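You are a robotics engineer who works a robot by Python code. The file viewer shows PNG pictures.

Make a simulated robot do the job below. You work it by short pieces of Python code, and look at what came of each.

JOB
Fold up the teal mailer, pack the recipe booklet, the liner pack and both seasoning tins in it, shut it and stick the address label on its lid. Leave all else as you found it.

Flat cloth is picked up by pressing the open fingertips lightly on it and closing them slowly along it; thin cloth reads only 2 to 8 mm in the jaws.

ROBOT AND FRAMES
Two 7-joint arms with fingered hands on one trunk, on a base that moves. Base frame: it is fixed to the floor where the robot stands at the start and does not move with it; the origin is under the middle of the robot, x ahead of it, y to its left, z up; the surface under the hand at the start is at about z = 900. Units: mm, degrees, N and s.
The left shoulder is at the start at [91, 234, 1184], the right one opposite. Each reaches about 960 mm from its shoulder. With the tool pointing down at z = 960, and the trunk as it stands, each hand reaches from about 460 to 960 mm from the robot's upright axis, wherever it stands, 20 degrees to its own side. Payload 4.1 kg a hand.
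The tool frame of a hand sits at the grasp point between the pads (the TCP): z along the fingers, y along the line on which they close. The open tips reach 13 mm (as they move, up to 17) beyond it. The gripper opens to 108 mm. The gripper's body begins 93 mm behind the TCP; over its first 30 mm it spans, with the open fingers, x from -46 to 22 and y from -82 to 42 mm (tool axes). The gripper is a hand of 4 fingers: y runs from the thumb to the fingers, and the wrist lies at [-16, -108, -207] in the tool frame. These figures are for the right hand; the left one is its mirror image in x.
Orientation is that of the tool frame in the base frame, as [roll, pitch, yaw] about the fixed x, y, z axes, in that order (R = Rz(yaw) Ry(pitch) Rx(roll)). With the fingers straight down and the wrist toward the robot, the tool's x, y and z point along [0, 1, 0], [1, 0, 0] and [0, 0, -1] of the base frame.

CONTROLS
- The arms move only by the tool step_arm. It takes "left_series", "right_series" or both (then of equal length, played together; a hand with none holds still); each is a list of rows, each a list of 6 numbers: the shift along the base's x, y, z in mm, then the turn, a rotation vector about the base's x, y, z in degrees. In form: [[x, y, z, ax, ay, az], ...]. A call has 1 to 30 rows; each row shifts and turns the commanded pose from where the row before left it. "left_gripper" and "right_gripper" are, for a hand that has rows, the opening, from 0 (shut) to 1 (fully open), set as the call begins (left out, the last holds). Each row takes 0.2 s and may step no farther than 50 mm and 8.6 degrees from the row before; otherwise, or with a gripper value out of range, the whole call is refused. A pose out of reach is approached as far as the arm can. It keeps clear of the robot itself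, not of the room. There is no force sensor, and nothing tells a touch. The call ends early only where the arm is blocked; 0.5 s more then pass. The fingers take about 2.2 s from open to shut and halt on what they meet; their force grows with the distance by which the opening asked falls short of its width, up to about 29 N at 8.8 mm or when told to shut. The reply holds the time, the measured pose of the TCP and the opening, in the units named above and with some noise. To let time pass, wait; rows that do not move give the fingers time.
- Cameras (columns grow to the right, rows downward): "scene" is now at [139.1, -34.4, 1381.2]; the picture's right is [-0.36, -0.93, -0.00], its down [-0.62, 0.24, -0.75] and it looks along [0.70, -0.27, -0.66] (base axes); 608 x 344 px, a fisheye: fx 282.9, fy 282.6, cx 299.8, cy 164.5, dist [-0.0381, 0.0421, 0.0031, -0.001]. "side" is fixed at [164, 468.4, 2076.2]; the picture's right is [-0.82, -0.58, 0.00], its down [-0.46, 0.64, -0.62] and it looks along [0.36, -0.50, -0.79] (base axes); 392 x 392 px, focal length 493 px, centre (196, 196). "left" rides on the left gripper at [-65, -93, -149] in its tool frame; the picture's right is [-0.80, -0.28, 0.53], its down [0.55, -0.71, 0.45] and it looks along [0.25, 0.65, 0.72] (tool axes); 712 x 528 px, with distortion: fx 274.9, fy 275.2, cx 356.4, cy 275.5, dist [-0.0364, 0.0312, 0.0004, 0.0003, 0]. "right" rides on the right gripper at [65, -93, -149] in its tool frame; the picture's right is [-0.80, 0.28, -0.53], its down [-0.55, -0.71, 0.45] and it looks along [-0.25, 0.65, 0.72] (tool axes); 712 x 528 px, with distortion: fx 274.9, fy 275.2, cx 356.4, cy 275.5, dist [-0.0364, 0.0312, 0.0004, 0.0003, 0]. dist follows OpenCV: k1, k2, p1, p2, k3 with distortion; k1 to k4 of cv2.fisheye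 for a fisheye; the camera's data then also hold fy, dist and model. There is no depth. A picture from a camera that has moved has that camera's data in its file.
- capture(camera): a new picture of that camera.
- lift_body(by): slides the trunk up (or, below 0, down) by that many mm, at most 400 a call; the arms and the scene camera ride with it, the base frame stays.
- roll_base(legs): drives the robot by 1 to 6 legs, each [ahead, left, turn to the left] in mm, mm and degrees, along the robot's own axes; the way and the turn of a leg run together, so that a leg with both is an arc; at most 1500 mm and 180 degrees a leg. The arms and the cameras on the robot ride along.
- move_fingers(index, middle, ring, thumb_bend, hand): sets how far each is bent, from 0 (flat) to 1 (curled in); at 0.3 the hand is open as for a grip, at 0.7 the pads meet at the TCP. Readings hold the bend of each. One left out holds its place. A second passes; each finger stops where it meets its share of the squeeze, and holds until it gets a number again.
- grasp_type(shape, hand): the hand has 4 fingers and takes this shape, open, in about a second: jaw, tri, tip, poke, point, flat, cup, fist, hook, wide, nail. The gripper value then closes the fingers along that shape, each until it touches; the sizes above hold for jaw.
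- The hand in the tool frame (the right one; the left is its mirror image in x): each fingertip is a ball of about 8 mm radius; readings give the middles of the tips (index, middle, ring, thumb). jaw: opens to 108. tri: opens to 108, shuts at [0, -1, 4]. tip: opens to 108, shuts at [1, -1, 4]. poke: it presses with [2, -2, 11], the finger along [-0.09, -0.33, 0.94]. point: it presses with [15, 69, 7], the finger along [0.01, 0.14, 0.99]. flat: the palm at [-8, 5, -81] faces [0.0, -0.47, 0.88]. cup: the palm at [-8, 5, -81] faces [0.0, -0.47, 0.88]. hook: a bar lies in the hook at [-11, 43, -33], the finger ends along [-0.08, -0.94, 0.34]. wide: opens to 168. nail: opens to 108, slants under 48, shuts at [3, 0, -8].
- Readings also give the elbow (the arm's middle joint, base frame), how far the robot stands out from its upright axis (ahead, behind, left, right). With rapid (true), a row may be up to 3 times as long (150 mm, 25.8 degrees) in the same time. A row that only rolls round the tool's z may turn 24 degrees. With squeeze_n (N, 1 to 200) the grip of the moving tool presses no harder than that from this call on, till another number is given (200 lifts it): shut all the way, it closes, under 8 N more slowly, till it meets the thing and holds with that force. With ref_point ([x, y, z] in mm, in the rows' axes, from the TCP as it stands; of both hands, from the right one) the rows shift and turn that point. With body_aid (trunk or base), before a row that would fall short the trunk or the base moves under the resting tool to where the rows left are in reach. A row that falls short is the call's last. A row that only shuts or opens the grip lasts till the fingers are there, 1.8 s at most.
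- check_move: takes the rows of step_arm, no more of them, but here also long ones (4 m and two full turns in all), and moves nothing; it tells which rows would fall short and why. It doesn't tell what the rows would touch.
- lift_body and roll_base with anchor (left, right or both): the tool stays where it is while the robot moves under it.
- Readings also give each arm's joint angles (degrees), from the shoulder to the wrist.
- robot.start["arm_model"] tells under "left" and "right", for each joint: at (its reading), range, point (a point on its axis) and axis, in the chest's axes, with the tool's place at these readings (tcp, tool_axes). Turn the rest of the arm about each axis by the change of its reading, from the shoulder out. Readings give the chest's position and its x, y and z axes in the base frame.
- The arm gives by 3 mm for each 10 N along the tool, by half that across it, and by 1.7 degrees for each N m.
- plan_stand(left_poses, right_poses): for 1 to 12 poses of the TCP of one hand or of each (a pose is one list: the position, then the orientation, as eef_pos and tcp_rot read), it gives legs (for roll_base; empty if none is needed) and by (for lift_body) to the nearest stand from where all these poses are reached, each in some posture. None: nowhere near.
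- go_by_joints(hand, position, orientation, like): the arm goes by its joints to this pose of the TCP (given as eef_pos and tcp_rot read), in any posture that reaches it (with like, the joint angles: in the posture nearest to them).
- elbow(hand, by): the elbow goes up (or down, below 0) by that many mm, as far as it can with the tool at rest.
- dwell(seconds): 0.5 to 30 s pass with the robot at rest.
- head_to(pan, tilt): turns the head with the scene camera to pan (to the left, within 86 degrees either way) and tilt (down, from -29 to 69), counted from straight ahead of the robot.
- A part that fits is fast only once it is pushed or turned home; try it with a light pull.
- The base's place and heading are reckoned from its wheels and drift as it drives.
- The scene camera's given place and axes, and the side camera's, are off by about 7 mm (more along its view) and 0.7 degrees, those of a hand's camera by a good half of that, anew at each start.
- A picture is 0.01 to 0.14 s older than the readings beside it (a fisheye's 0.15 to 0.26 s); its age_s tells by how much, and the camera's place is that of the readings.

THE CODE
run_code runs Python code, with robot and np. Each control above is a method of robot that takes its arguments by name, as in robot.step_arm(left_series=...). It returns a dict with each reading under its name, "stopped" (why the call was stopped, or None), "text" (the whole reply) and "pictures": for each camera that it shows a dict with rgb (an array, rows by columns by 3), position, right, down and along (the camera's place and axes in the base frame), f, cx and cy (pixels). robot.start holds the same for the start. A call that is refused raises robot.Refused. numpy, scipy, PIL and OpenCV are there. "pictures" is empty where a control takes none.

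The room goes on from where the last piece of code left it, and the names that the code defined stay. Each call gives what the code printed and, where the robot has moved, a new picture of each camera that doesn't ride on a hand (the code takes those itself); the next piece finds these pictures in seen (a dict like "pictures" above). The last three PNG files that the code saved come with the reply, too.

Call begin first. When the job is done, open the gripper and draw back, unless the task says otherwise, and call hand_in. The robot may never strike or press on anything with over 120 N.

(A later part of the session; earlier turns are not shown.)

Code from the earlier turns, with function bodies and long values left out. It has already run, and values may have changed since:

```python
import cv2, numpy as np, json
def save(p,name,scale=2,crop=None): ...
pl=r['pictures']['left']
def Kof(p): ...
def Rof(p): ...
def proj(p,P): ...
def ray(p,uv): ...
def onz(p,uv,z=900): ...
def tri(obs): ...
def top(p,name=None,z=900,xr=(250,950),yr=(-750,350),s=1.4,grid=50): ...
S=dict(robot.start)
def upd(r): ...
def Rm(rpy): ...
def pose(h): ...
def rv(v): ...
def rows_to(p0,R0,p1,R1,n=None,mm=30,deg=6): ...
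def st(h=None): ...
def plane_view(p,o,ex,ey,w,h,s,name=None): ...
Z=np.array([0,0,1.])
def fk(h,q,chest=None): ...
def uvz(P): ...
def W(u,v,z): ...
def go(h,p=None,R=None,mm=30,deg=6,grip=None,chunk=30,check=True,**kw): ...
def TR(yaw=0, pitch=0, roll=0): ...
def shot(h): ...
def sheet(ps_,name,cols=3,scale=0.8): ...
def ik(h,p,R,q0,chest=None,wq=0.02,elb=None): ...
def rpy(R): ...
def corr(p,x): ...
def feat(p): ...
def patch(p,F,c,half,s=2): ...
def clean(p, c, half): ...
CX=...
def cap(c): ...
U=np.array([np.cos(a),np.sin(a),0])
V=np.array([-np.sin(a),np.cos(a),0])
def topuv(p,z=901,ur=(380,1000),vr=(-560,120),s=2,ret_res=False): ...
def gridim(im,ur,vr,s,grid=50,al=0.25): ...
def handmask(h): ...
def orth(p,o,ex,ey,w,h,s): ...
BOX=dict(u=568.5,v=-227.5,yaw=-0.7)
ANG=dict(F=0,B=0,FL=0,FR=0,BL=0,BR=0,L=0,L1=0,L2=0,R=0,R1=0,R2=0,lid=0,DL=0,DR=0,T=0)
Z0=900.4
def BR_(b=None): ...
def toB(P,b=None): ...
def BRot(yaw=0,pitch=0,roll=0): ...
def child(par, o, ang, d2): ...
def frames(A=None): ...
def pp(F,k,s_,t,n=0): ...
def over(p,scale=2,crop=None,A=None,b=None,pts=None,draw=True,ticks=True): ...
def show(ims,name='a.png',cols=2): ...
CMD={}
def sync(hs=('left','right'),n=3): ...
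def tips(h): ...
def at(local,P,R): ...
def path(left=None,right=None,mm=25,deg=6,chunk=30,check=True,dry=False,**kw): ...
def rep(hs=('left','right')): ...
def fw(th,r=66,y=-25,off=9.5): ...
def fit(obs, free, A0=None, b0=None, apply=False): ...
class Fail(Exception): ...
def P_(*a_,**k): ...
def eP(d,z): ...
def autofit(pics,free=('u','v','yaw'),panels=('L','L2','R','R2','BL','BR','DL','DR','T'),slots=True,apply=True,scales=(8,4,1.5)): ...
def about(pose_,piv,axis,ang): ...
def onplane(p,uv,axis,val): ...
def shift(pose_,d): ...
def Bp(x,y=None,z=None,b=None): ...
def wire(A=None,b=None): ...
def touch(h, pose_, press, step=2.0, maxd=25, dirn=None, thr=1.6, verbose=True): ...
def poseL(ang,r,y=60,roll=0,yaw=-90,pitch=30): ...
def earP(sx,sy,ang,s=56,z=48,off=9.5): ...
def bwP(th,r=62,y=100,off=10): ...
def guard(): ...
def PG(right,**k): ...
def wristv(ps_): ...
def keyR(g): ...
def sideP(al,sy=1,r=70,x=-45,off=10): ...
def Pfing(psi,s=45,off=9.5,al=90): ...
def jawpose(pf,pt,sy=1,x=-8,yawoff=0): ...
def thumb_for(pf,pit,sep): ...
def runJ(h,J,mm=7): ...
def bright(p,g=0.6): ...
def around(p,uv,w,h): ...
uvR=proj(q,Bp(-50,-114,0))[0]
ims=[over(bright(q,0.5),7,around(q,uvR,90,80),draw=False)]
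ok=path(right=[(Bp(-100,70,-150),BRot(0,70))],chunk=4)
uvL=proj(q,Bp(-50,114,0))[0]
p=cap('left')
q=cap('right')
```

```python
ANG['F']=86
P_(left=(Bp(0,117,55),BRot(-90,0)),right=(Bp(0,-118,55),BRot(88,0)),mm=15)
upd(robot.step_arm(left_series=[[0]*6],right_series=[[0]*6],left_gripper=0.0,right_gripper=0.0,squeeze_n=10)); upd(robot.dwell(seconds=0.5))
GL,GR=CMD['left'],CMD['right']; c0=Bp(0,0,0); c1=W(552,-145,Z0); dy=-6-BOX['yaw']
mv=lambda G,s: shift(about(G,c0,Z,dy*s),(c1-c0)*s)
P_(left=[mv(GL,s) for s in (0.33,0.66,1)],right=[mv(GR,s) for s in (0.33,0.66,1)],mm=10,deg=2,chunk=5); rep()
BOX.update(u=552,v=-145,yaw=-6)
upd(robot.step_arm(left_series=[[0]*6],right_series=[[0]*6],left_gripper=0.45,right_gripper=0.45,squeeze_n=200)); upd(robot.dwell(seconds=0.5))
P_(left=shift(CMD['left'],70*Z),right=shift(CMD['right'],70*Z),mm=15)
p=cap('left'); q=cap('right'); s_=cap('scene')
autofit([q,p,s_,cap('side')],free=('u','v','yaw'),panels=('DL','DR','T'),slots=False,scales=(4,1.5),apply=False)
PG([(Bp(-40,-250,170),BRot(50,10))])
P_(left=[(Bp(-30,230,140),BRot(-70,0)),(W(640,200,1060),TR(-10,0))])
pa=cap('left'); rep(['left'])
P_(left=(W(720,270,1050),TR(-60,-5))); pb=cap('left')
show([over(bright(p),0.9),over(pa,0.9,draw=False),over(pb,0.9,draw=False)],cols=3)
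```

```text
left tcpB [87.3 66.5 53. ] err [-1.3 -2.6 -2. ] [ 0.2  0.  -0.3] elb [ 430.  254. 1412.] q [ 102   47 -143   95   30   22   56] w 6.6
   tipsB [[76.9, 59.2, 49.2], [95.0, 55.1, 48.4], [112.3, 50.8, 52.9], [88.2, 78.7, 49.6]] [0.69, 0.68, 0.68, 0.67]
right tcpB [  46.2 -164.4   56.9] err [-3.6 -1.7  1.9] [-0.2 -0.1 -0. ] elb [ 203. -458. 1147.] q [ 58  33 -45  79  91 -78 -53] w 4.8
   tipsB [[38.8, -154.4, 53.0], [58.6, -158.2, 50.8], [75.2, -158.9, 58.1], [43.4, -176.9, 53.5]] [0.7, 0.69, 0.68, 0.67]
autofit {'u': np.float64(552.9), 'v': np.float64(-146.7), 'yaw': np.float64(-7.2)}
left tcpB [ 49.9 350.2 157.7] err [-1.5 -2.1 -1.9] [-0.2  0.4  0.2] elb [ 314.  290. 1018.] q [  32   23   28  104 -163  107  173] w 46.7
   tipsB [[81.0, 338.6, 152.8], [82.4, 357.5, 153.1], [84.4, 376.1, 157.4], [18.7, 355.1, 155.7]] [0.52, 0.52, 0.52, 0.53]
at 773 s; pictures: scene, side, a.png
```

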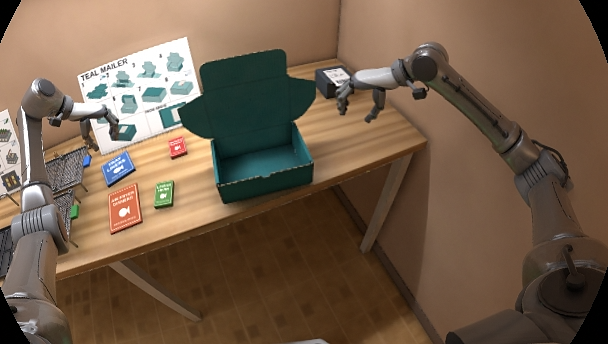

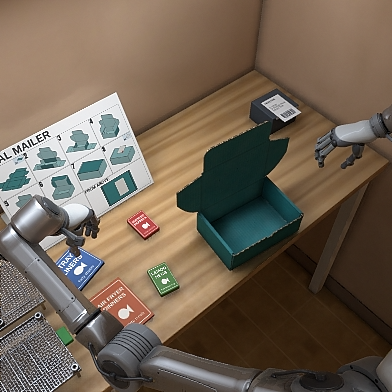

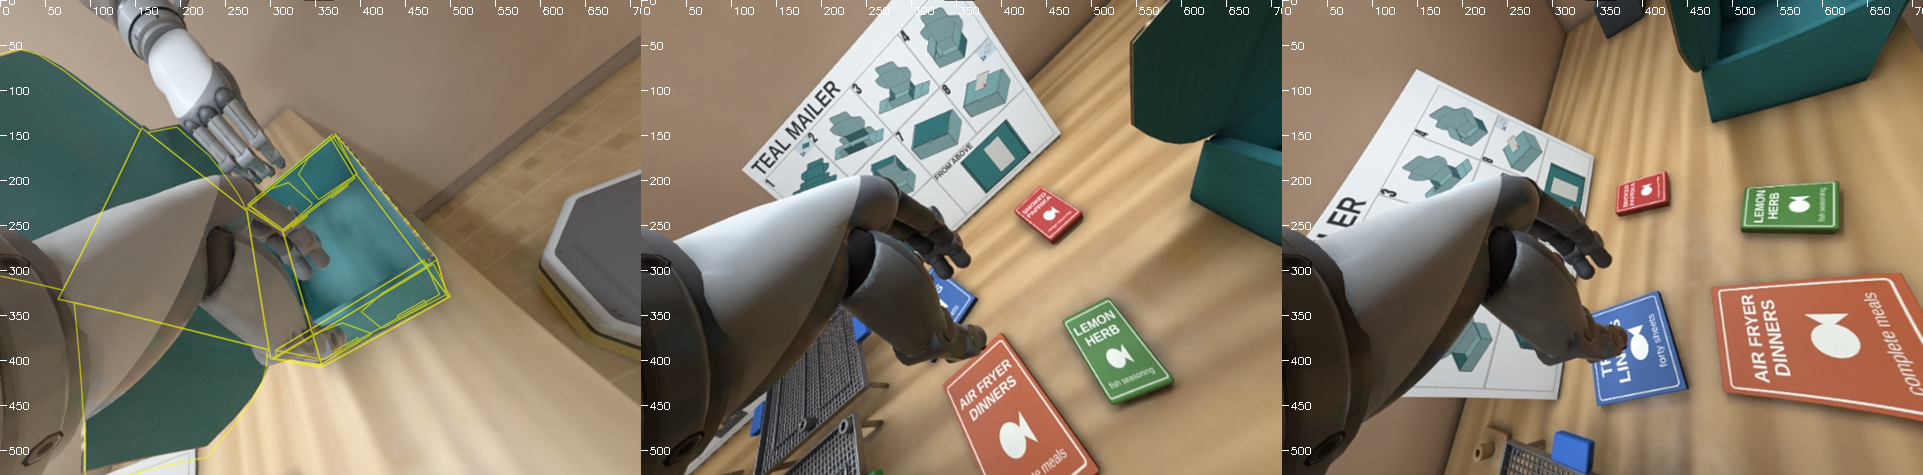

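```python
BOX.update(u=552.5,v=-146,yaw=-6.7); rep(['left'])
s_=cap('scene'); sd=cap('side')
ITEM={'book':(600,270),'liner':(765,308),'lemon':(590,148),'pap':(760,80)}
def gray(im): return im.astype(np.float32).mean(2)
pl0=corr({**pl,'hand':'left'},CX['left'])
for k,(u_,v_) in ITEM.items():
    out=[]
    for (A_,B_) in ((pb,pa),(pb,pl0),(pb,s_)):
        best=[]
        for z in np.arange(900,935,0.5):
            h_=22
            x=gray(topuv(A_,z,(u_-h_-8,u_+h_+8),(v_-h_,v_+h_),1.5)); y=gray(topuv(B_,z,(u_-h_-8,u_+h_+8),(v_-h_,v_+h_),1.5))
            best.append((float(cv2.matchTemplate(x,y,cv2.TM_CCOEFF_NORMED)[0,0]),z))
        out.append(np.round(max(best),2).tolist())
    print(k,out)
ur=(500,860); vr=(20,420)
show([gridim(topuv(pb,910,ur,vr,2.2),ur,vr,2.2),gridim(topuv(s_,910,ur,vr,2.2),ur,vr,2.2)])
```

```text
left tcpB [114.9 430.2 149.3] err [-2.9 -2.5 -0.3] [-0.1  0.1 -0.1] elb [ 376.  364. 1134.] q [  45   43   19   56 -130   99  121] w 46.7
   tipsB [[126.0, 399.4, 141.8], [141.3, 410.5, 142.2], [156.9, 420.8, 146.5], [98.4, 457.2, 149.8]] [0.52, 0.52, 0.52, 0.53]
book [[0.95, 907.0], [0.9, 908.0], [0.78, 909.0]]
liner [[0.17, 900.0], [0.63, 910.0], [0.43, 910.5]]
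lemon [[0.88, 913.0], [0.83, 915.0], [0.68, 916.0]]
pap [[0.96, 911.5], [0.91, 915.0], [0.86, 916.0]]
at 773 s; pictures: a.png
```

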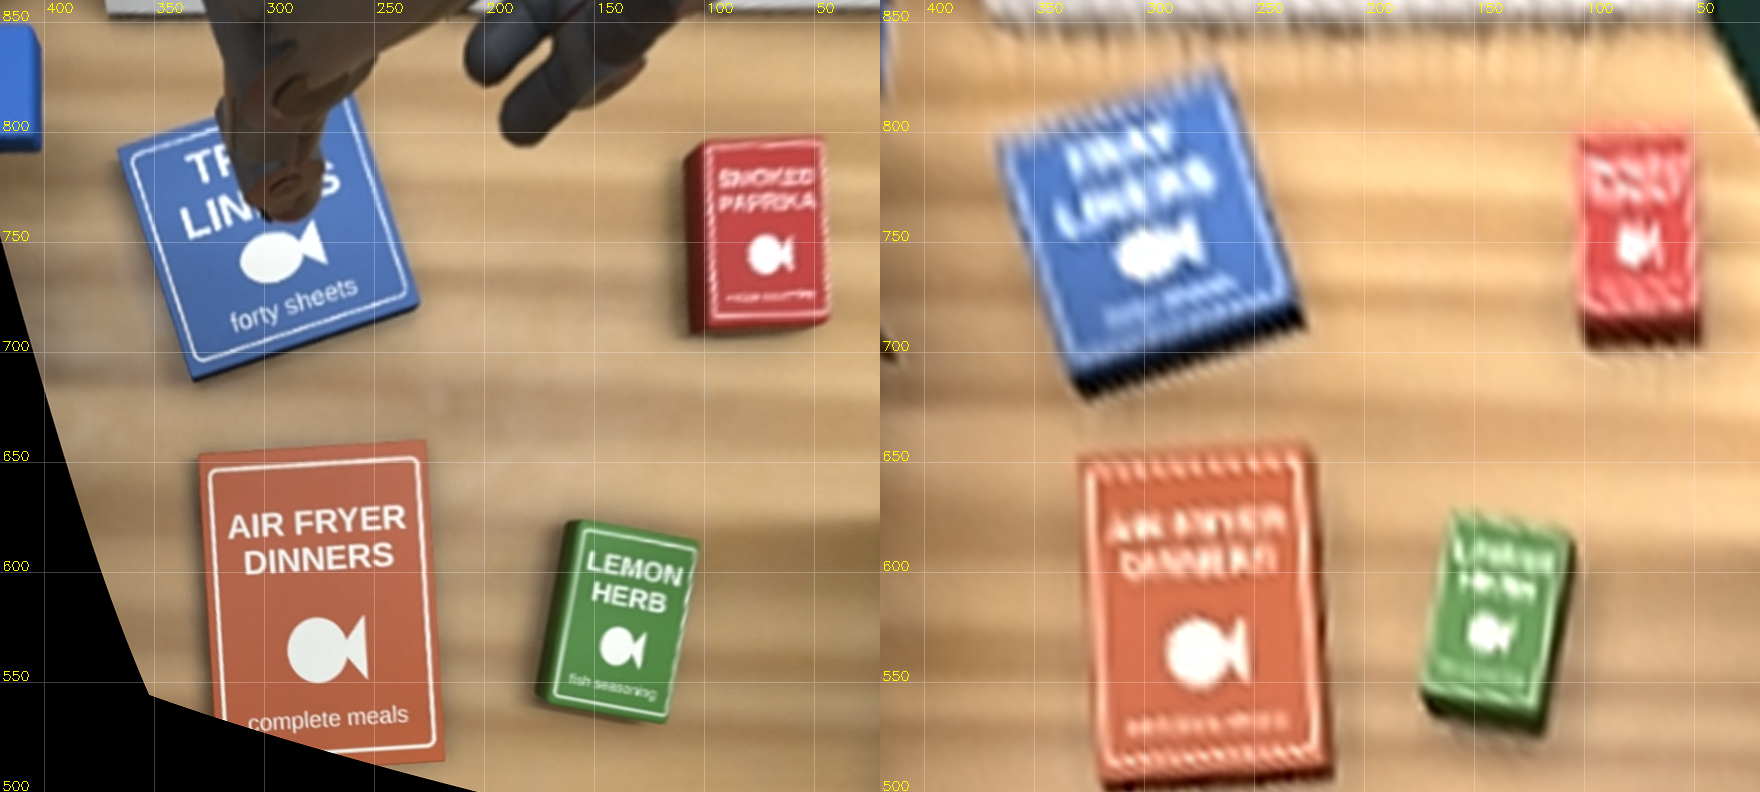

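```python
import inspect
print([k for k in S.keys()])
rep(['left','right']) if True else None
```

```text
['stopped', 'text', 't', 'left_eef_pos', 'left_tcp_rot', 'left_grip_width', 'left_shape', 'left_bend', 'left_fingertips', 'left_joint angles', 'left_elbow', 'right_eef_pos', 'right_tcp_rot', 'right_grip_width', 'right_shape', 'right_bend', 'right_fingertips', 'right_joint angles', 'right_elbow', 'trunk travel left (down, up)', 'robot x, y, heading', 'stands out', 'chest position', 'chest axes', 'head pan, tilt', 'pictures', 'arm_model', "left joints allow a turn about the tool's z of", "right joints allow a turn about the tool's z of", 'stopped (right hand)', 'left hand out of reach, approached as far as the arm can', 'right hand out of reach, approached as far as the arm can']
left tcpB [114.9 430.2 149.3] err [-2.9 -2.5 -0.3] [-0.1  0.1 -0.1] elb [ 376.  364. 1134.] q [  45   43   19   56 -130   99  121] w 46.7
   tipsB [[126.0, 399.4, 141.8], [141.3, 410.5, 142.2], [156.9, 420.8, 146.5], [98.4, 457.2, 149.8]] [0.52, 0.52, 0.52, 0.53]
right tcpB [ -39.3 -249.   171.4] err [-1.7  0.6  1.4] [0.  0.4 0. ] elb [  67. -574. 1172.] q [ 45  56 -30 106  86 -64 -15] w 48.4
   tipsB [[-25.7, -217.9, 172.7], [-12.2, -230.1, 172.3], [3.4, -241.7, 176.9], [-57.1, -275.6, 162.9]] [0.52, 0.52, 0.52, 0.52]
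at 773 s; pictures: none, as the robot has not moved
```

```python
ps=cap('scene'); pd=cap('side'); pl=cap('left')
from PIL import Image
Image.fromarray(bright(ps)).resize((1216,688)).save('s.png') if isinstance(bright(ps),np.ndarray) else None
Image.fromarray(pd['rgb']).resize((1000,1000)).save('d.png')
Image.fromarray(pl['rgb']).resize((1424,1056)).save('l.png')
print(type(bright(ps)))
import dis
print(TR(0,0,0)); print(U,V)
```

```text
<class 'dict'>
[[ 2.46999013e-01  9.69015731e-01  1.18670201e-16]
 [ 9.69015731e-01 -2.46999013e-01 -3.02486550e-17]
 [ 0.00000000e+00  1.22464680e-16 -1.00000000e+00]]
[ 0.96901573 -0.24699901  0.        ] [0.24699901 0.96901573 0.        ]
at 773 s; pictures: d.png, l.png
```

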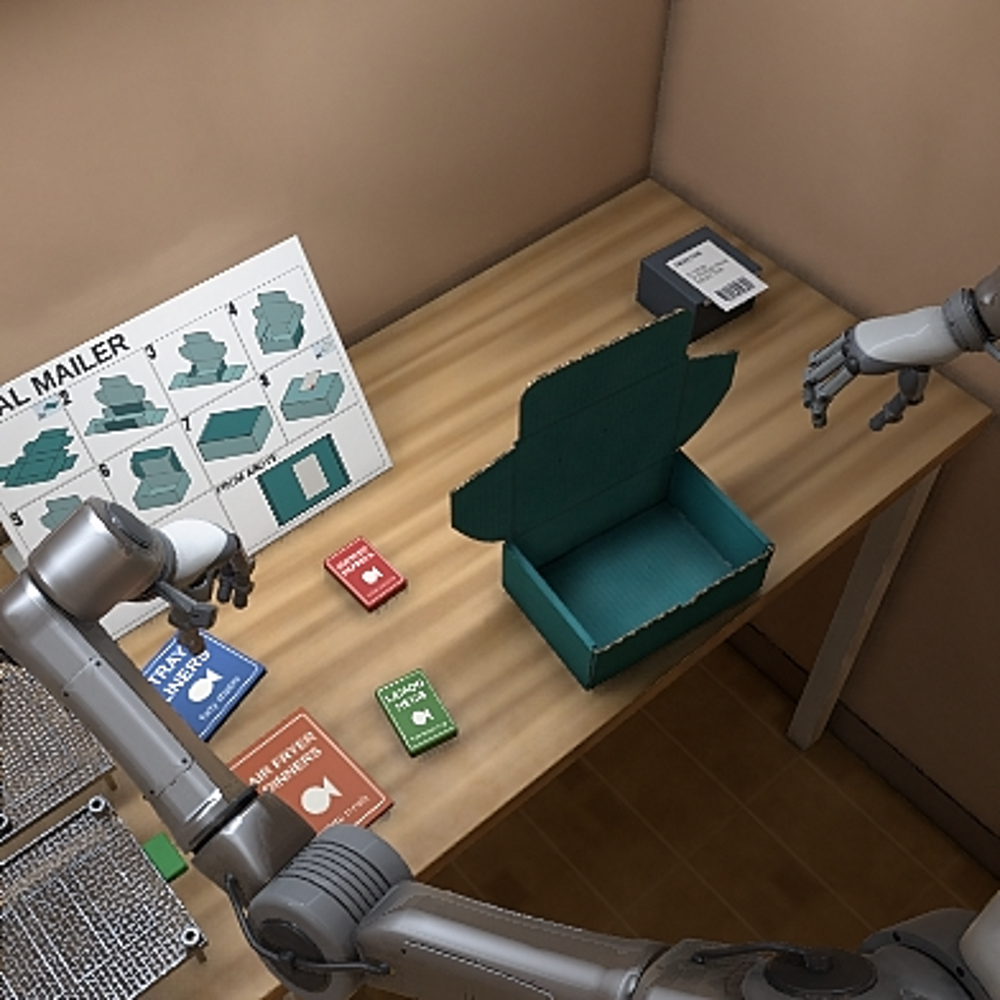

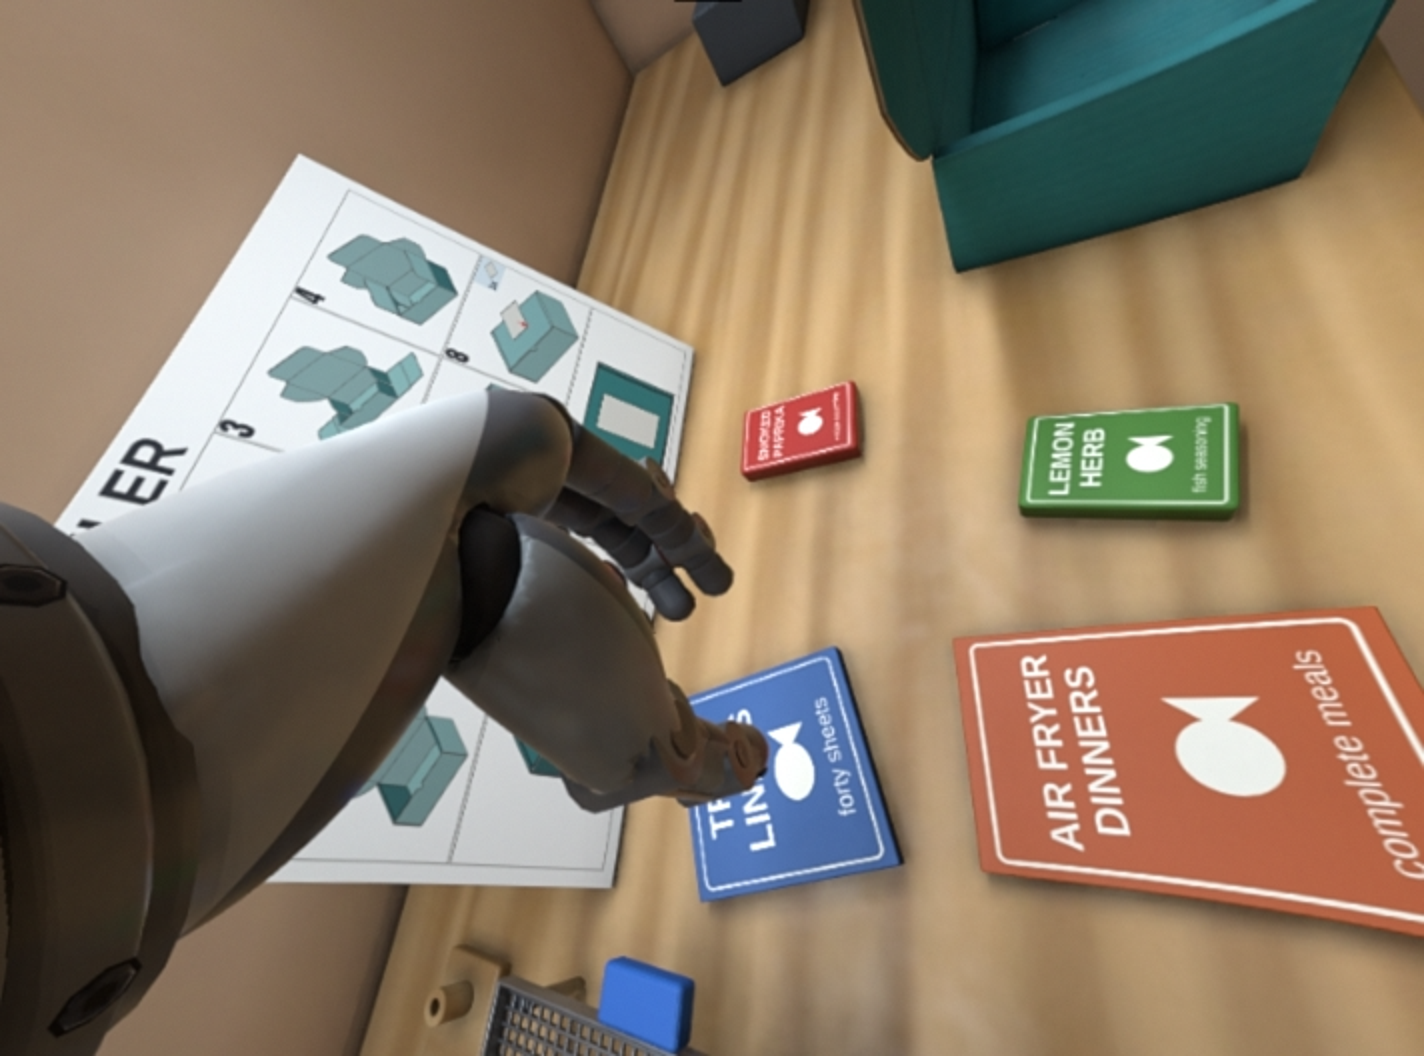

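```python
am=robot.start['arm_model']['left']
print({k:(v if k!='joints' else None) for k,v in am.items()} if isinstance(am,dict) else am)
import json
print(json.dumps(am,default=lambda o:np.round(np.array(o),2).tolist())[:1500])
r=ik('left',W(584,274,950),TR(3.5,0),[80,60,-95,130,40,-50,70])
print(r)
print(fk('left',[80,60,-95,130,40,-50,70]))
```

```text
{'at': [75.46, 35.46, -44.87, 122.77, 55.54, -115.49, 82.66], 'range': [[-66.0, 170.0], [-23.0, 147.0], [-147.0, 147.0], [2.0, 144.0], [-164.0, 164.0], [-115.0, 115.0], [-172.0, 172.0]], 'point': [[66.1, 167.5, 0.3], [87.1, 236.3, 15.8], [192.8, 278.7, 0.6], [451.6, 351.8, -22.1], [464.8, 253.0, 25.0], [478.2, 60.6, 157.1], [511.5, 60.6, 113.4]], 'axis': [[0.001, -0.9558, -0.2941], [0.2479, -0.2846, 0.926], [-0.9196, -0.3698, 0.1325], [0.041, -0.426, -0.9038], [0.1692, 0.8944, -0.4139], [-0.7888, -0.129, -0.601], [-0.6063, 0.0016, 0.7953]], 'slides': [False, False, False, False, False, False, False], 'tcp': [587.6, 44.0, -49.2], 'tool_axes': [[0.0, 1.0, -0.002], [1.0, 0.0, 0.0056], [0.0056, -0.002, -1.0]]}
{"at": [75.46, 35.46, -44.87, 122.77, 55.54, -115.49, 82.66], "range": [[-66.0, 170.0], [-23.0, 147.0], [-147.0, 147.0], [2.0, 144.0], [-164.0, 164.0], [-115.0, 115.0], [-172.0, 172.0]], "point": [[66.1, 167.5, 0.3], [87.1, 236.3, 15.8], [192.8, 278.7, 0.6], [451.6, 351.8, -22.1], [464.8, 253.0, 25.0], [478.2, 60.6, 157.1], [511.5, 60.6, 113.4]], "axis": [[0.001, -0.9558, -0.2941], [0.2479, -0.2846, 0.926], [-0.9196, -0.3698, 0.1325], [0.041, -0.426, -0.9038], [0.1692, 0.8944, -0.4139], [-0.7888, -0.129, -0.601], [-0.6063, 0.0016, 0.7953]], "slides": [false, false, false, false, false, false, false], "tcp": [587.6, 44.0, -49.2], "tool_axes": [[0.0, 1.0, -0.002], [1.0, 0.0, 0.0056], [0.0056, -0.002, -1.0]]}
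(array([ 60.10260559,  87.89382363, -96.09749673, 120.87247798,
        26.17207403, -50.37163251, 101.77839648]), np.float64(0.010986443649193435))
(array([ 438.73061228, -181.085729  , 1025.47806063]), array([[ 0.93225114,  0.36170911,  0.00546115],
       [ 0.36167163, -0.932273  ,  0.00631515],
       [ 0.00738759, -0.00389645, -0.99999213]]), array([[  63.0192    ,  142.87914   , 1288.94877   ],
       [ 116.79026795,  190.14844361, 1305.94001067],
       [ 228.73055422,  214.45766111, 1314.8351177 ],
       [ 496.92253251,  243.53823241, 1322.60831846],
       [ 477.122746  ,  144.81293065, 1277.72232237],
       [ 413.54802065,  -75.64072287, 1232.96768641],
       [ 425.81572047, -106.13491428, 1188.94355817]]), array([[-4.96244541e-01, -8.16957751e-01, -2.93714718e-01],
       [-8.82025163e-04, -3.37751634e-01,  9.41243811e-01],
       [-9.74105859e-01, -2.12402620e-01, -7.71837113e-02],
       [-1.88771274e-02,  4.16416306e-01, -9.08985989e-01],
       [ 4.53573806e-01,  8.13738880e-01,  3.63386473e-01],
       [-5.87263592e-01,  5.79526284e-01, -5.65035985e-01],
       [-2.22034067e-01,  5.55995716e-01,  8.00967177e-01]]))
at 773 s; pictures: none, as the robot has not moved
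```

```python
def sols(h,p,R,seeds=None,n=14):
    rng=np.array(robot.start['arm_model'][h]['range']); out=[]
    rs=np.random.RandomState(0)
    for i in range(n):
        q0=rng[:,0]+(rng[:,1]-rng[:,0])*(0.15+0.7*rs.rand(7))
        try: q,e=ik(h,p,R,q0)
        except Exception as ex: continue
        if e<1.0:
            el=uvz(fk(h,q)[2][3]); mg=np.min(np.minimum(q-rng[:,0],rng[:,1]-q))
            out.append((np.round(q),np.round(el),round(mg)))
    out.sort(key=lambda t:-t[1][2])
    return out
np.set_printoptions(linewidth=200,suppress=True)
for nm,p,R in [('book yaw3',W(584,274,915),TR(3.5,0)),('book yaw-86',W(584,274,915),TR(-86.5,0)),('place -97',Bp(0,0,20),BRot(-90,0)),('place -7',Bp(0,0,20),BRot(0,0))]:
    print(nm)
    for s in sols('left',p,R): print('  ',*s)
```

```text
book yaw3
   [ 52.  85. -91. 118.  22. -50. 103.] [ 300.  519. 1294.] 26
   [ 94.  -2. 130. 104. -42. -58. -84.] [ 390.    6. 1286.] 17
   [  44.   83.  -62.  104. -134.   52. -108.] [ 297.  521. 1275.] 30
   [  35.   81.  -51.  104. -134.   55. -113.] [ 286.  527. 1250.] 30
   [ 87.  -9. 119. 105. -40. -65. -74.] [ 368.  -13. 1231.] 14
   [  17.   70.  -23.  104. -138.   65. -127.] [ 251.  527. 1165.] 26
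   [ 10.  58. -23. 116.  25. -74.  61.] [ 217.  503. 1085.] 28
   [ 10.  58. -24. 116.  25. -74.  61.] [ 217.  503. 1085.] 28
   [ 55. -18.  75. 107. -28. -82. -44.] [ 289.   11. 1064.] 5
   [ 51. -18.  90. 117. 163.  84. 119.] [ 273.   23. 1040.] 1
   [ 34. -11.  47. 109. -18. -89. -23.] [241.  87. 982.] 12
   [  8.  31.  -1. 114.  14. -87.  33.] [189. 386. 970.] 28
   [  9.  29.   1. 114.  13. -88.  30.] [189. 369. 961.] 27
   [ 17.   6.  21. 111.  -2. -92.   3.] [201. 222. 935.] 23
book yaw-86
   [ 55.  80. -91.  76. -29.  47.  81.] [ 323.  500. 1281.] 56
   [ 44.  78. -72.  74. -41.  52.  88.] [ 311.  507. 1249.] 63
   [  83.   13.  123.   71.  -65. -101. -141.] [ 435.  120. 1248.] 14
   [ 37.  76. -60.  73. -50.  56.  92.] [ 302.  509. 1224.] 59
   [  73.    7.  102.   74.  -45. -114. -133.] [ 413.  108. 1178.] 1
   [ 19.  59. -12.  94.  92. -78. -55.] [ 266.  488. 1112.] 37
   [ 18.  52.  -3.  93.  85. -87. -55.] [ 262.  463. 1075.] 28
   [  24.   27.   23.   92.   58. -114.  -65.] [278. 331. 997.] 1
   [  24.   27.   23.   92.   58. -114.  -65.] [278. 331. 997.] 1
place -97
   [ 107.   18. -146.   69. -142.  -32. -104.] [ 412.   67. 1395.] 1
   [ 104.   24. -135.   73. -163.  -26.  -91.] [ 426.  102. 1389.] 1
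   [ 104.   24. -135.   73. -163.  -26.  -91.] [ 426.  102. 1389.] 1
   [  99.   32. -139.   84.   36.   20.   60.] [ 443.  161. 1366.] 8
   [  83.   38. -111.   71.  -29.   29.  108.] [ 450.  225. 1284.] 36
   [ 68.  38. -80.  66. -66.  45. 125.] [ 435.  248. 1204.] 47
   [ 49.  27. -43.  88.  71. -71. -28.] [ 383.  237. 1086.] 44
   [ 46.  23. -36.  88.  66. -76. -31.] [ 368.  221. 1063.] 39
   [  49.  -22.   28.   78.    7. -107.  -72.] [ 251.  -15. 1056.] 1
   [  49.  -22.   28.   78.    7. -107.  -72.] [ 251.  -15. 1056.] 1
   [  49.  -22.   28.   78.    7. -107.  -72.] [ 251.  -15. 1056.] 1
   [  41.   -8.    2.   83.   31. -103.  -54.] [ 278.   68. 1015.] 12
place -7
   [  87.   31.  -97.   85. -128.   65.  -82.] [ 448.  166. 1302.] 36
   [ 74.  34. -95. 102.  36. -76. 109.] [ 442.  209. 1227.] 39
   [  73.   32.  -78.   87. -138.   76.  -93.] [ 442.  202. 1227.] 26
   [  55.   27.  -51.   89. -155.   88. -111.] [ 403.  215. 1118.] 9
   [ 44.  18. -54.  96.  11. -93.  74.] [ 347.  194. 1039.] 22
   [ 37.   8. -40.  93.  -2. -94.  59.] [292. 152. 995.] 21
   [ 29. -22.  -8.  87. -32. -84.  26.] [172.  14. 988.] 1
   [ 29. -22.  -8.  87. -32. -84.  26.] [172.  14. 988.] 1
   [ 29. -22.  -8.  87. -32. -84.  26.] [172.  14. 988.] 1
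   [ 29. -22.  -8.  87. -32. -84.  26.] [172.  14. 988.] 1
   [ 33.  -0. -32.  91. -10. -93.  49.] [256. 117. 979.] 22
   [  30.   -7.   -5.   97.  163.   92. -159.] [231.  95. 973.] 1
at 773 s; pictures: none, as the robot has not moved
```

```python
r=robot.elbow(hand='left',by=120); upd(r); sync(('left',)); rep(('left',))
r=P_(left=[(W(590,274,1030),TR(-86.5,0))]); rep(('left',))
r=robot.grasp_type(shape='wide',hand='left'); upd(r)
def tl(h):
    p,R=pose(h); T=np.array(S[h+'_fingertips'])
    return np.round((np.array(tips(h))-p)@R,1)
print(S['left_fingertips'], S['left_grip_width'])
print(tl('left'))
```

```text
left tcpB [116.7 431.  148.8] err [ 0.  -0.1 -0. ] [ 0. -0.  0.] elb [ 362.  447. 1260.] q [ 55  69 -50  54 -71  67 126] w 46.7
   tipsB [[127.6, 400.2, 141.1], [143.0, 411.3, 141.6], [158.6, 421.5, 145.9], [100.2, 458.0, 149.5]] [0.52, 0.52, 0.52, 0.53]
left tcpB [-11.5 420.2 129.1] err [ 0.3 -1.3 -0.5] [-0.2  0.   0.4] elb [ 291.  520. 1254.] q [ 36  79 -42  77 -58  69 104] w 46.7
   tipsB [[-15.0, 387.2, 124.4], [3.6, 390.5, 124.8], [22.2, 393.3, 129.2], [-14.5, 451.7, 126.8]] [0.52, 0.52, 0.52, 0.53]
[[-8.1, 89.5, -17.8], [8.9, 87.7, -15.8], [28.0, 87.0, -18.0], [10.5, -88.2, -14.7]] 156.5
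[[ -8.1  89.5 -17.8]
 [  8.9  87.7 -15.8]
 [ 28.   87.  -18. ]
 [ 10.5 -88.2 -14.7]]
at 779 s; pictures: scene, side
```

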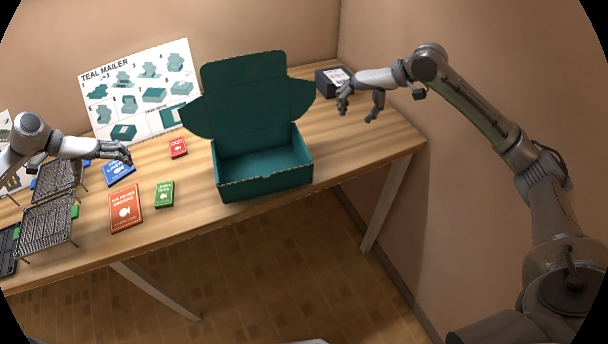

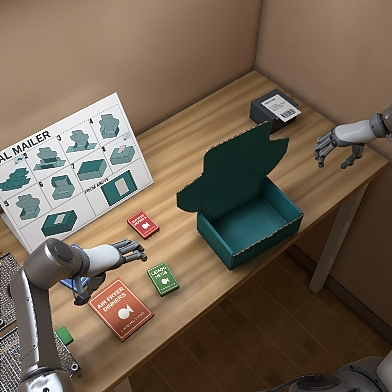

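```python
Z6=[0,0,0,0,0,0]
WT={}
for g in [1.0,0.9,0.8,0.7,0.6,0.5]:
    r=robot.step_arm(left_series=[Z6]*3,left_gripper=g); upd(r)
    WT[g]=np.array(S['left_fingertips']); print(g,S['left_grip_width'],S['left_fingertips'],S['left_bend'])
r=robot.step_arm(left_series=[Z6]*4,left_gripper=0.75); upd(r)
p1=cap('left')
Image.fromarray(p1['rgb']).resize((1424,1056)).save('l.png')
ur=(480,700);vr=(170,390)
im=topuv(p1,908,ur,vr,4); g=gridim(im,ur,vr,4,grid=20)
(g if isinstance(g,Image.Image) else Image.fromarray(g)).save('t.png')
```

```text
1.0 167.5 [[-8.6, 91.9, -19.1], [10.1, 91.9, -19.1], [27.7, 91.9, -23.3], [10.1, -90.2, -16.2]] [0.12, 0.14, 0.1, 0.0]
0.9 151.2 [[-8.7, 82.8, -11.1], [10.4, 82.5, -11.3], [27.8, 84.2, -14.7], [9.1, -81.9, -11.2]] [0.19, 0.19, 0.17, 0.0]
0.8 127.0 [[-8.6, 65.8, -1.1], [10.1, 69.6, -3.0], [28.2, 75.9, -7.8], [6.9, -59.1, 1.1]] [0.3, 0.26, 0.22, 0.1]
0.7 116.9 [[-8.6, 66.9, 1.1], [10.1, 65.7, 1.0], [27.2, 66.4, -1.6], [8.5, -64.7, -0.5]] [0.29, 0.28, 0.27, 0.37]
0.6 102.5 [[-8.3, 53.0, 6.4], [10.4, 58.0, 5.3], [27.4, 59.4, 0.5], [6.3, -58.2, 2.6]] [0.34, 0.33, 0.32, 0.33]
0.5 83.7 [[-7.5, 49.4, 4.1], [10.4, 48.9, 3.6], [26.7, 49.8, 0.2], [6.4, -48.7, 4.2]] [0.39, 0.39, 0.39, 0.39]
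at 790 s; pictures: scene, side, l.png, t.png
```

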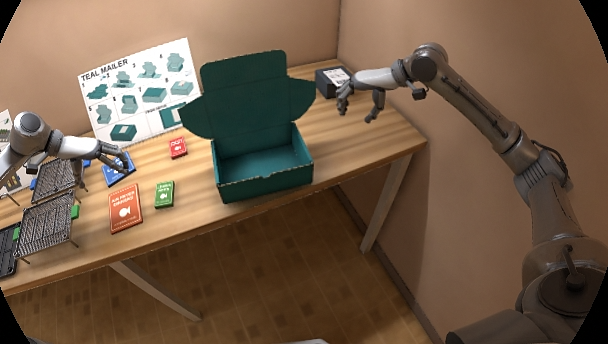

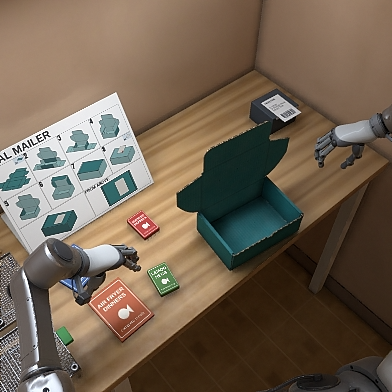

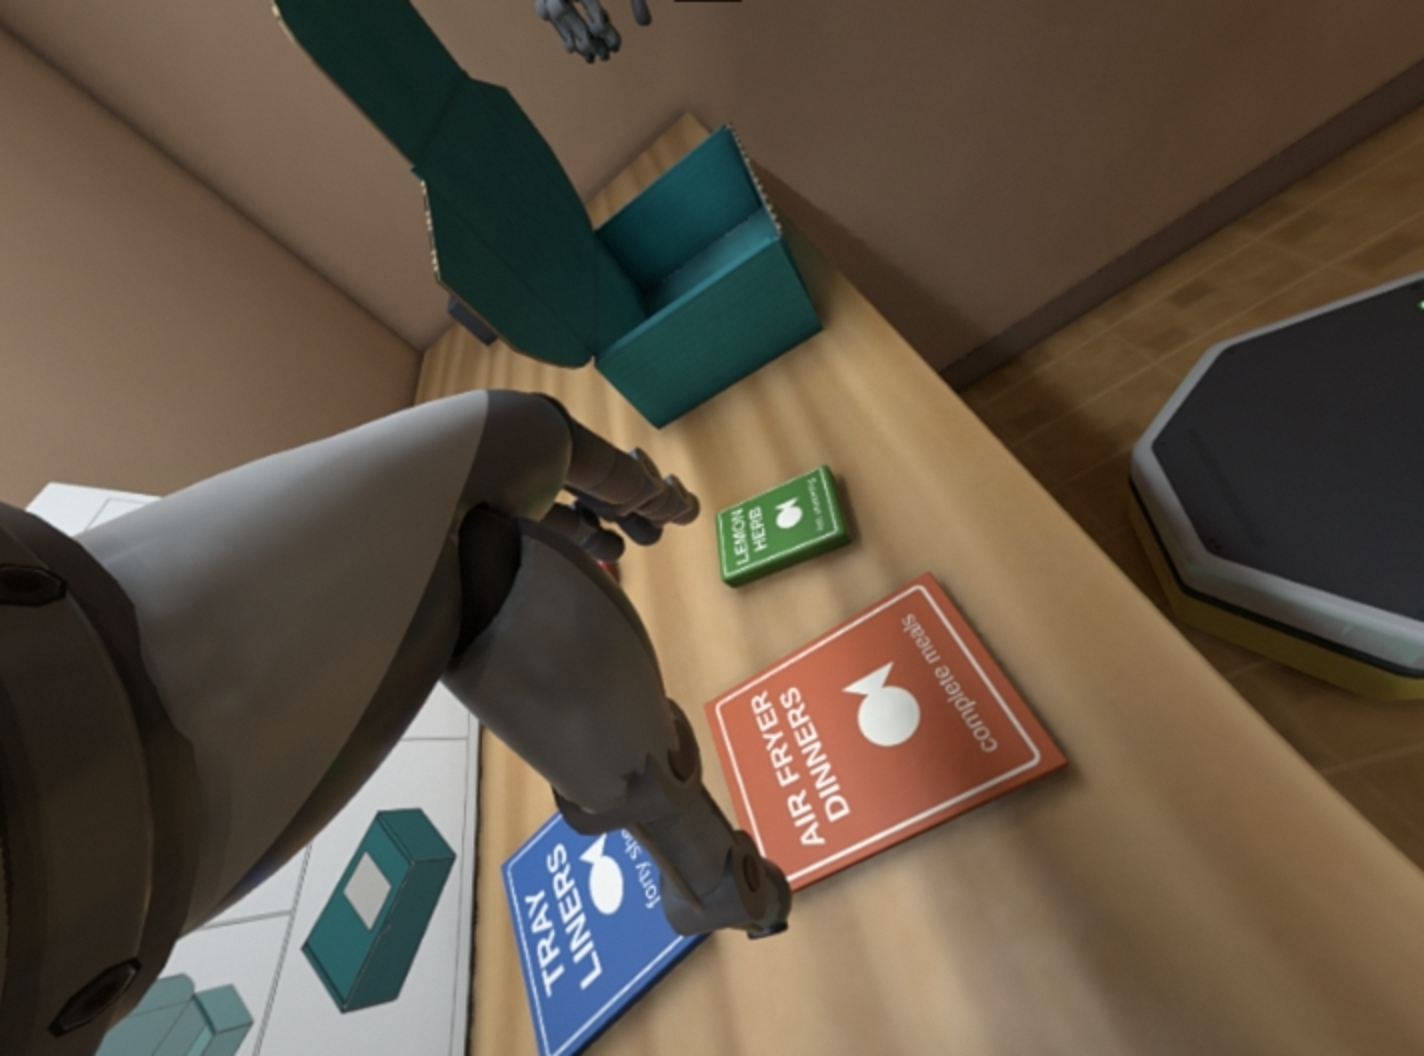

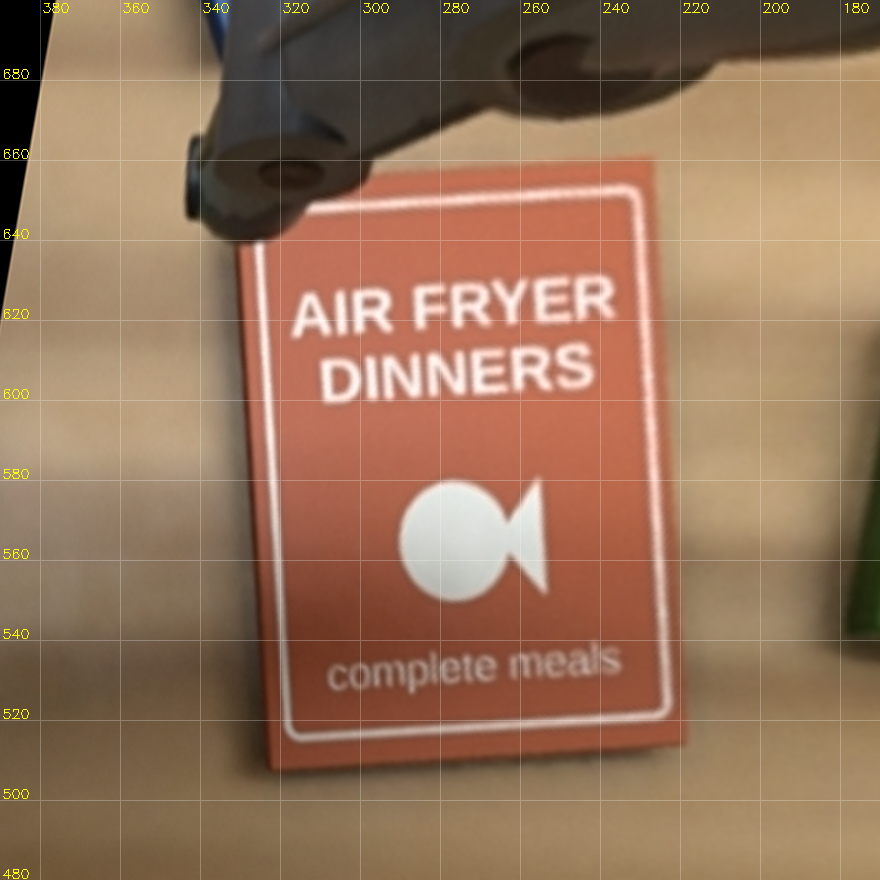

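```python
r=P_(left=[(W(570,274,1100),TR(-86.5,0))]); rep(('left',))
pT,RT=W(570,274,1090),TR(-86.5,0)
for s in sols('left',pT,RT,n=20): print('  ',*s)
```

```text
left tcpB [-31.8 418.  199.4] err [-0.2 -1.2 -0.2] [-0.  -0.1 -0.1] elb [ 278.  532. 1290.] q [ 38  85 -39  83 -55  72 109] w 120.9
   tipsB [[-28.3, 348.8, 198.1], [-9.6, 350.7, 199.9], [6.4, 353.0, 204.7], [-36.6, 487.5, 202.1]] [0.25, 0.26, 0.25, 0.07]
   [120.  33. 146. 104.  73.  79.  19.] [ 398.  182. 1508.] 1
   [ 103.   17.  124.   81.  -83. -106. -142.] [ 427.  104. 1391.] 9
   [ 67.  92. -85.  86. -37.  59.  98.] [ 284.  524. 1365.] 55
   [100.  13. 120. 105.  95. 113.  15.] [ 425.   82. 1360.] 2
   [ 99.  12. 118. 105.  95. 114.  15.] [ 425.   81. 1353.] 1
   [  97.   13.  114.   81.  -74. -114. -140.] [ 430.   92. 1351.] 1
   [ 46.  89. -55.  83. -49.  66. 105.] [ 282.  532. 1316.] 49
   [ 43.  87. -50.  83. -51.  68. 107.] [ 282.  532. 1306.] 47
   [ 43.  87. -49.  83. -51.  68. 107.] [ 282.  532. 1305.] 47
   [ 28.  78. -13. 103. 110. -78. -44.] [ 275.  532. 1241.] 37
   [ 28.  78. -13. 103. 110. -79. -44.] [ 275.  532. 1239.] 36
   [ 25.  70.  -4. 103. 103. -87. -42.] [ 280.  517. 1194.] 28
   [ 25.  63.   3. 103.  98. -95. -40.] [ 287.  497. 1158.] 20
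   [  25.   59.    7.  104.   95. -100.  -40.] [ 292.  479. 1135.] 15
   [  28.   47.   17.  104.   86. -114.  -39.] [ 310.  425. 1088.] 1
   [  28.   47.   17.  104.   86. -114.  -39.] [ 310.  425. 1088.] 1
at 791 s; pictures: scene, side
```

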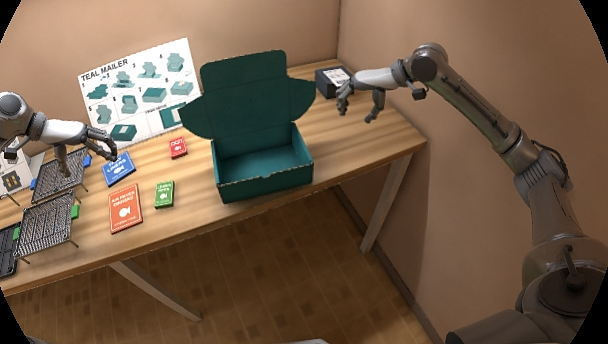

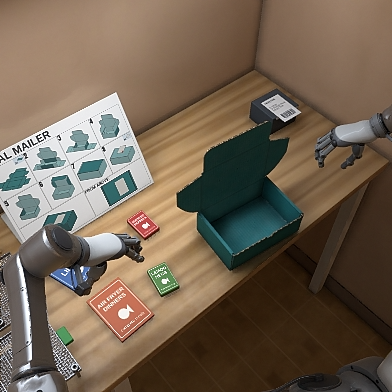

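```python
q0=np.array(S['left_joint angles']); q1,e=ik('left',pT,RT,[28,78,-13,103,110,-78,-44]); print(q1,e)
for s in np.linspace(0,1,9):
    q=q0+(q1-q0)*s; p,R,J,A=fk('left',q)
    print(round(s,2),np.round(uvz(p)),'cam',np.round(uvz(p+R@np.array([-65,-93,-149]))),'wr',np.round(uvz(J[6])),'el',np.round(uvz(J[3])))
```

```text
[ 28.00093127  78.01397622 -13.33409978 103.01098219 109.87319962 -78.40505473 -44.14568015] 8.921091493892614e-05
0.0 [ 568.  276. 1101.] cam [ 497.  365. 1249.] wr [ 579.  352. 1263.] el [ 279.  534. 1290.]
0.12 [ 627.  207. 1189.] cam [ 519.  342. 1260.] wr [ 591.  340. 1305.] el [ 280.  534. 1284.]
0.25 [ 690.  199. 1280.] cam [ 550.  323. 1280.] wr [ 606.  347. 1339.] el [ 280.  533. 1278.]
0.38 [ 749.  240. 1332.] cam [ 583.  318. 1297.] wr [ 621.  365. 1356.] el [ 280.  533. 1272.]
0.5 [ 789.  297. 1322.] cam [ 606.  327. 1297.] wr [ 635.  384. 1352.] el [ 280.  532. 1266.]
0.62 [ 794.  333. 1259.] cam [ 608.  337. 1277.] wr [ 641.  395. 1330.] el [ 279.  532. 1260.]
0.75 [ 755.  334. 1178.] cam [ 583.  343. 1252.] wr [ 635.  391. 1299.] el [ 278.  532. 1253.]
0.88 [ 674.  306. 1115.] cam [ 540.  348. 1238.] wr [ 614.  373. 1271.] el [ 277.  532. 1247.]
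1.0 [ 570.  274. 1090.] cam [ 499.  363. 1239.] wr [ 582.  350. 1253.] el [ 275.  532. 1241.]
at 791 s; pictures: none, as the robot has not moved
```

```python
r=robot.go_by_joints(hand='left',position=pT.tolist(),orientation=list(rpy(RT)),like=q1.tolist()); upd(r); print(r['stopped']); sync(('left',)); rep(('left',))
RB=TR(-86.5,0)
cB=W(584,273.5,900)
r=P_(left=[at([5,0,0],cB+Z*55,RB)],left_gripper=0.76); rep(('left',))
print([np.round(uvz(t),1) for t in tips('left')])
p2=cap('left')
Image.fromarray(p2['rgb']).resize((1424,1056)).save('l.png')
ur=(480,700);vr=(170,390)
im=topuv(p2,908,ur,vr,4); g=gridim(im,ur,vr,4,grid=20)
(g if isinstance(g,Image.Image) else Image.fromarray(g)).save('t.png')
```

```text
None
left tcpB [-31.6 419.1 188.7] err [-0.  0.  0.] [ 0. -0. -0.] elb [ 269.  529. 1243.] q [ 28  78 -13 103 110 -79 -44] w 120.9
   tipsB [[-26.5, 350.0, 187.1], [-8.6, 350.4, 189.4], [6.8, 354.2, 193.9], [-36.6, 488.6, 191.4]] [0.24, 0.26, 0.25, 0.08]
left tcpB [-21.2 419.   54.6] err [ 1.4 -0.4  0. ] [ 0.1 -0.1  0. ] elb [ 265.  514. 1171.] q [ 22  69 -18  98 100 -72 -52] w 128.0
   tipsB [[-17.3, 347.6, 56.6], [1.3, 351.5, 56.4], [18.0, 352.7, 60.6], [-26.2, 489.4, 58.7]] [0.26, 0.25, 0.24, 0.0]
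[array([575.9, 201.3, 957. ]), array([594.8, 202.9, 956.8]), array([611.5, 202.2, 961. ]), array([583.5, 343.1, 959.1])]
at 798 s; pictures: scene, side, l.png, t.png
```

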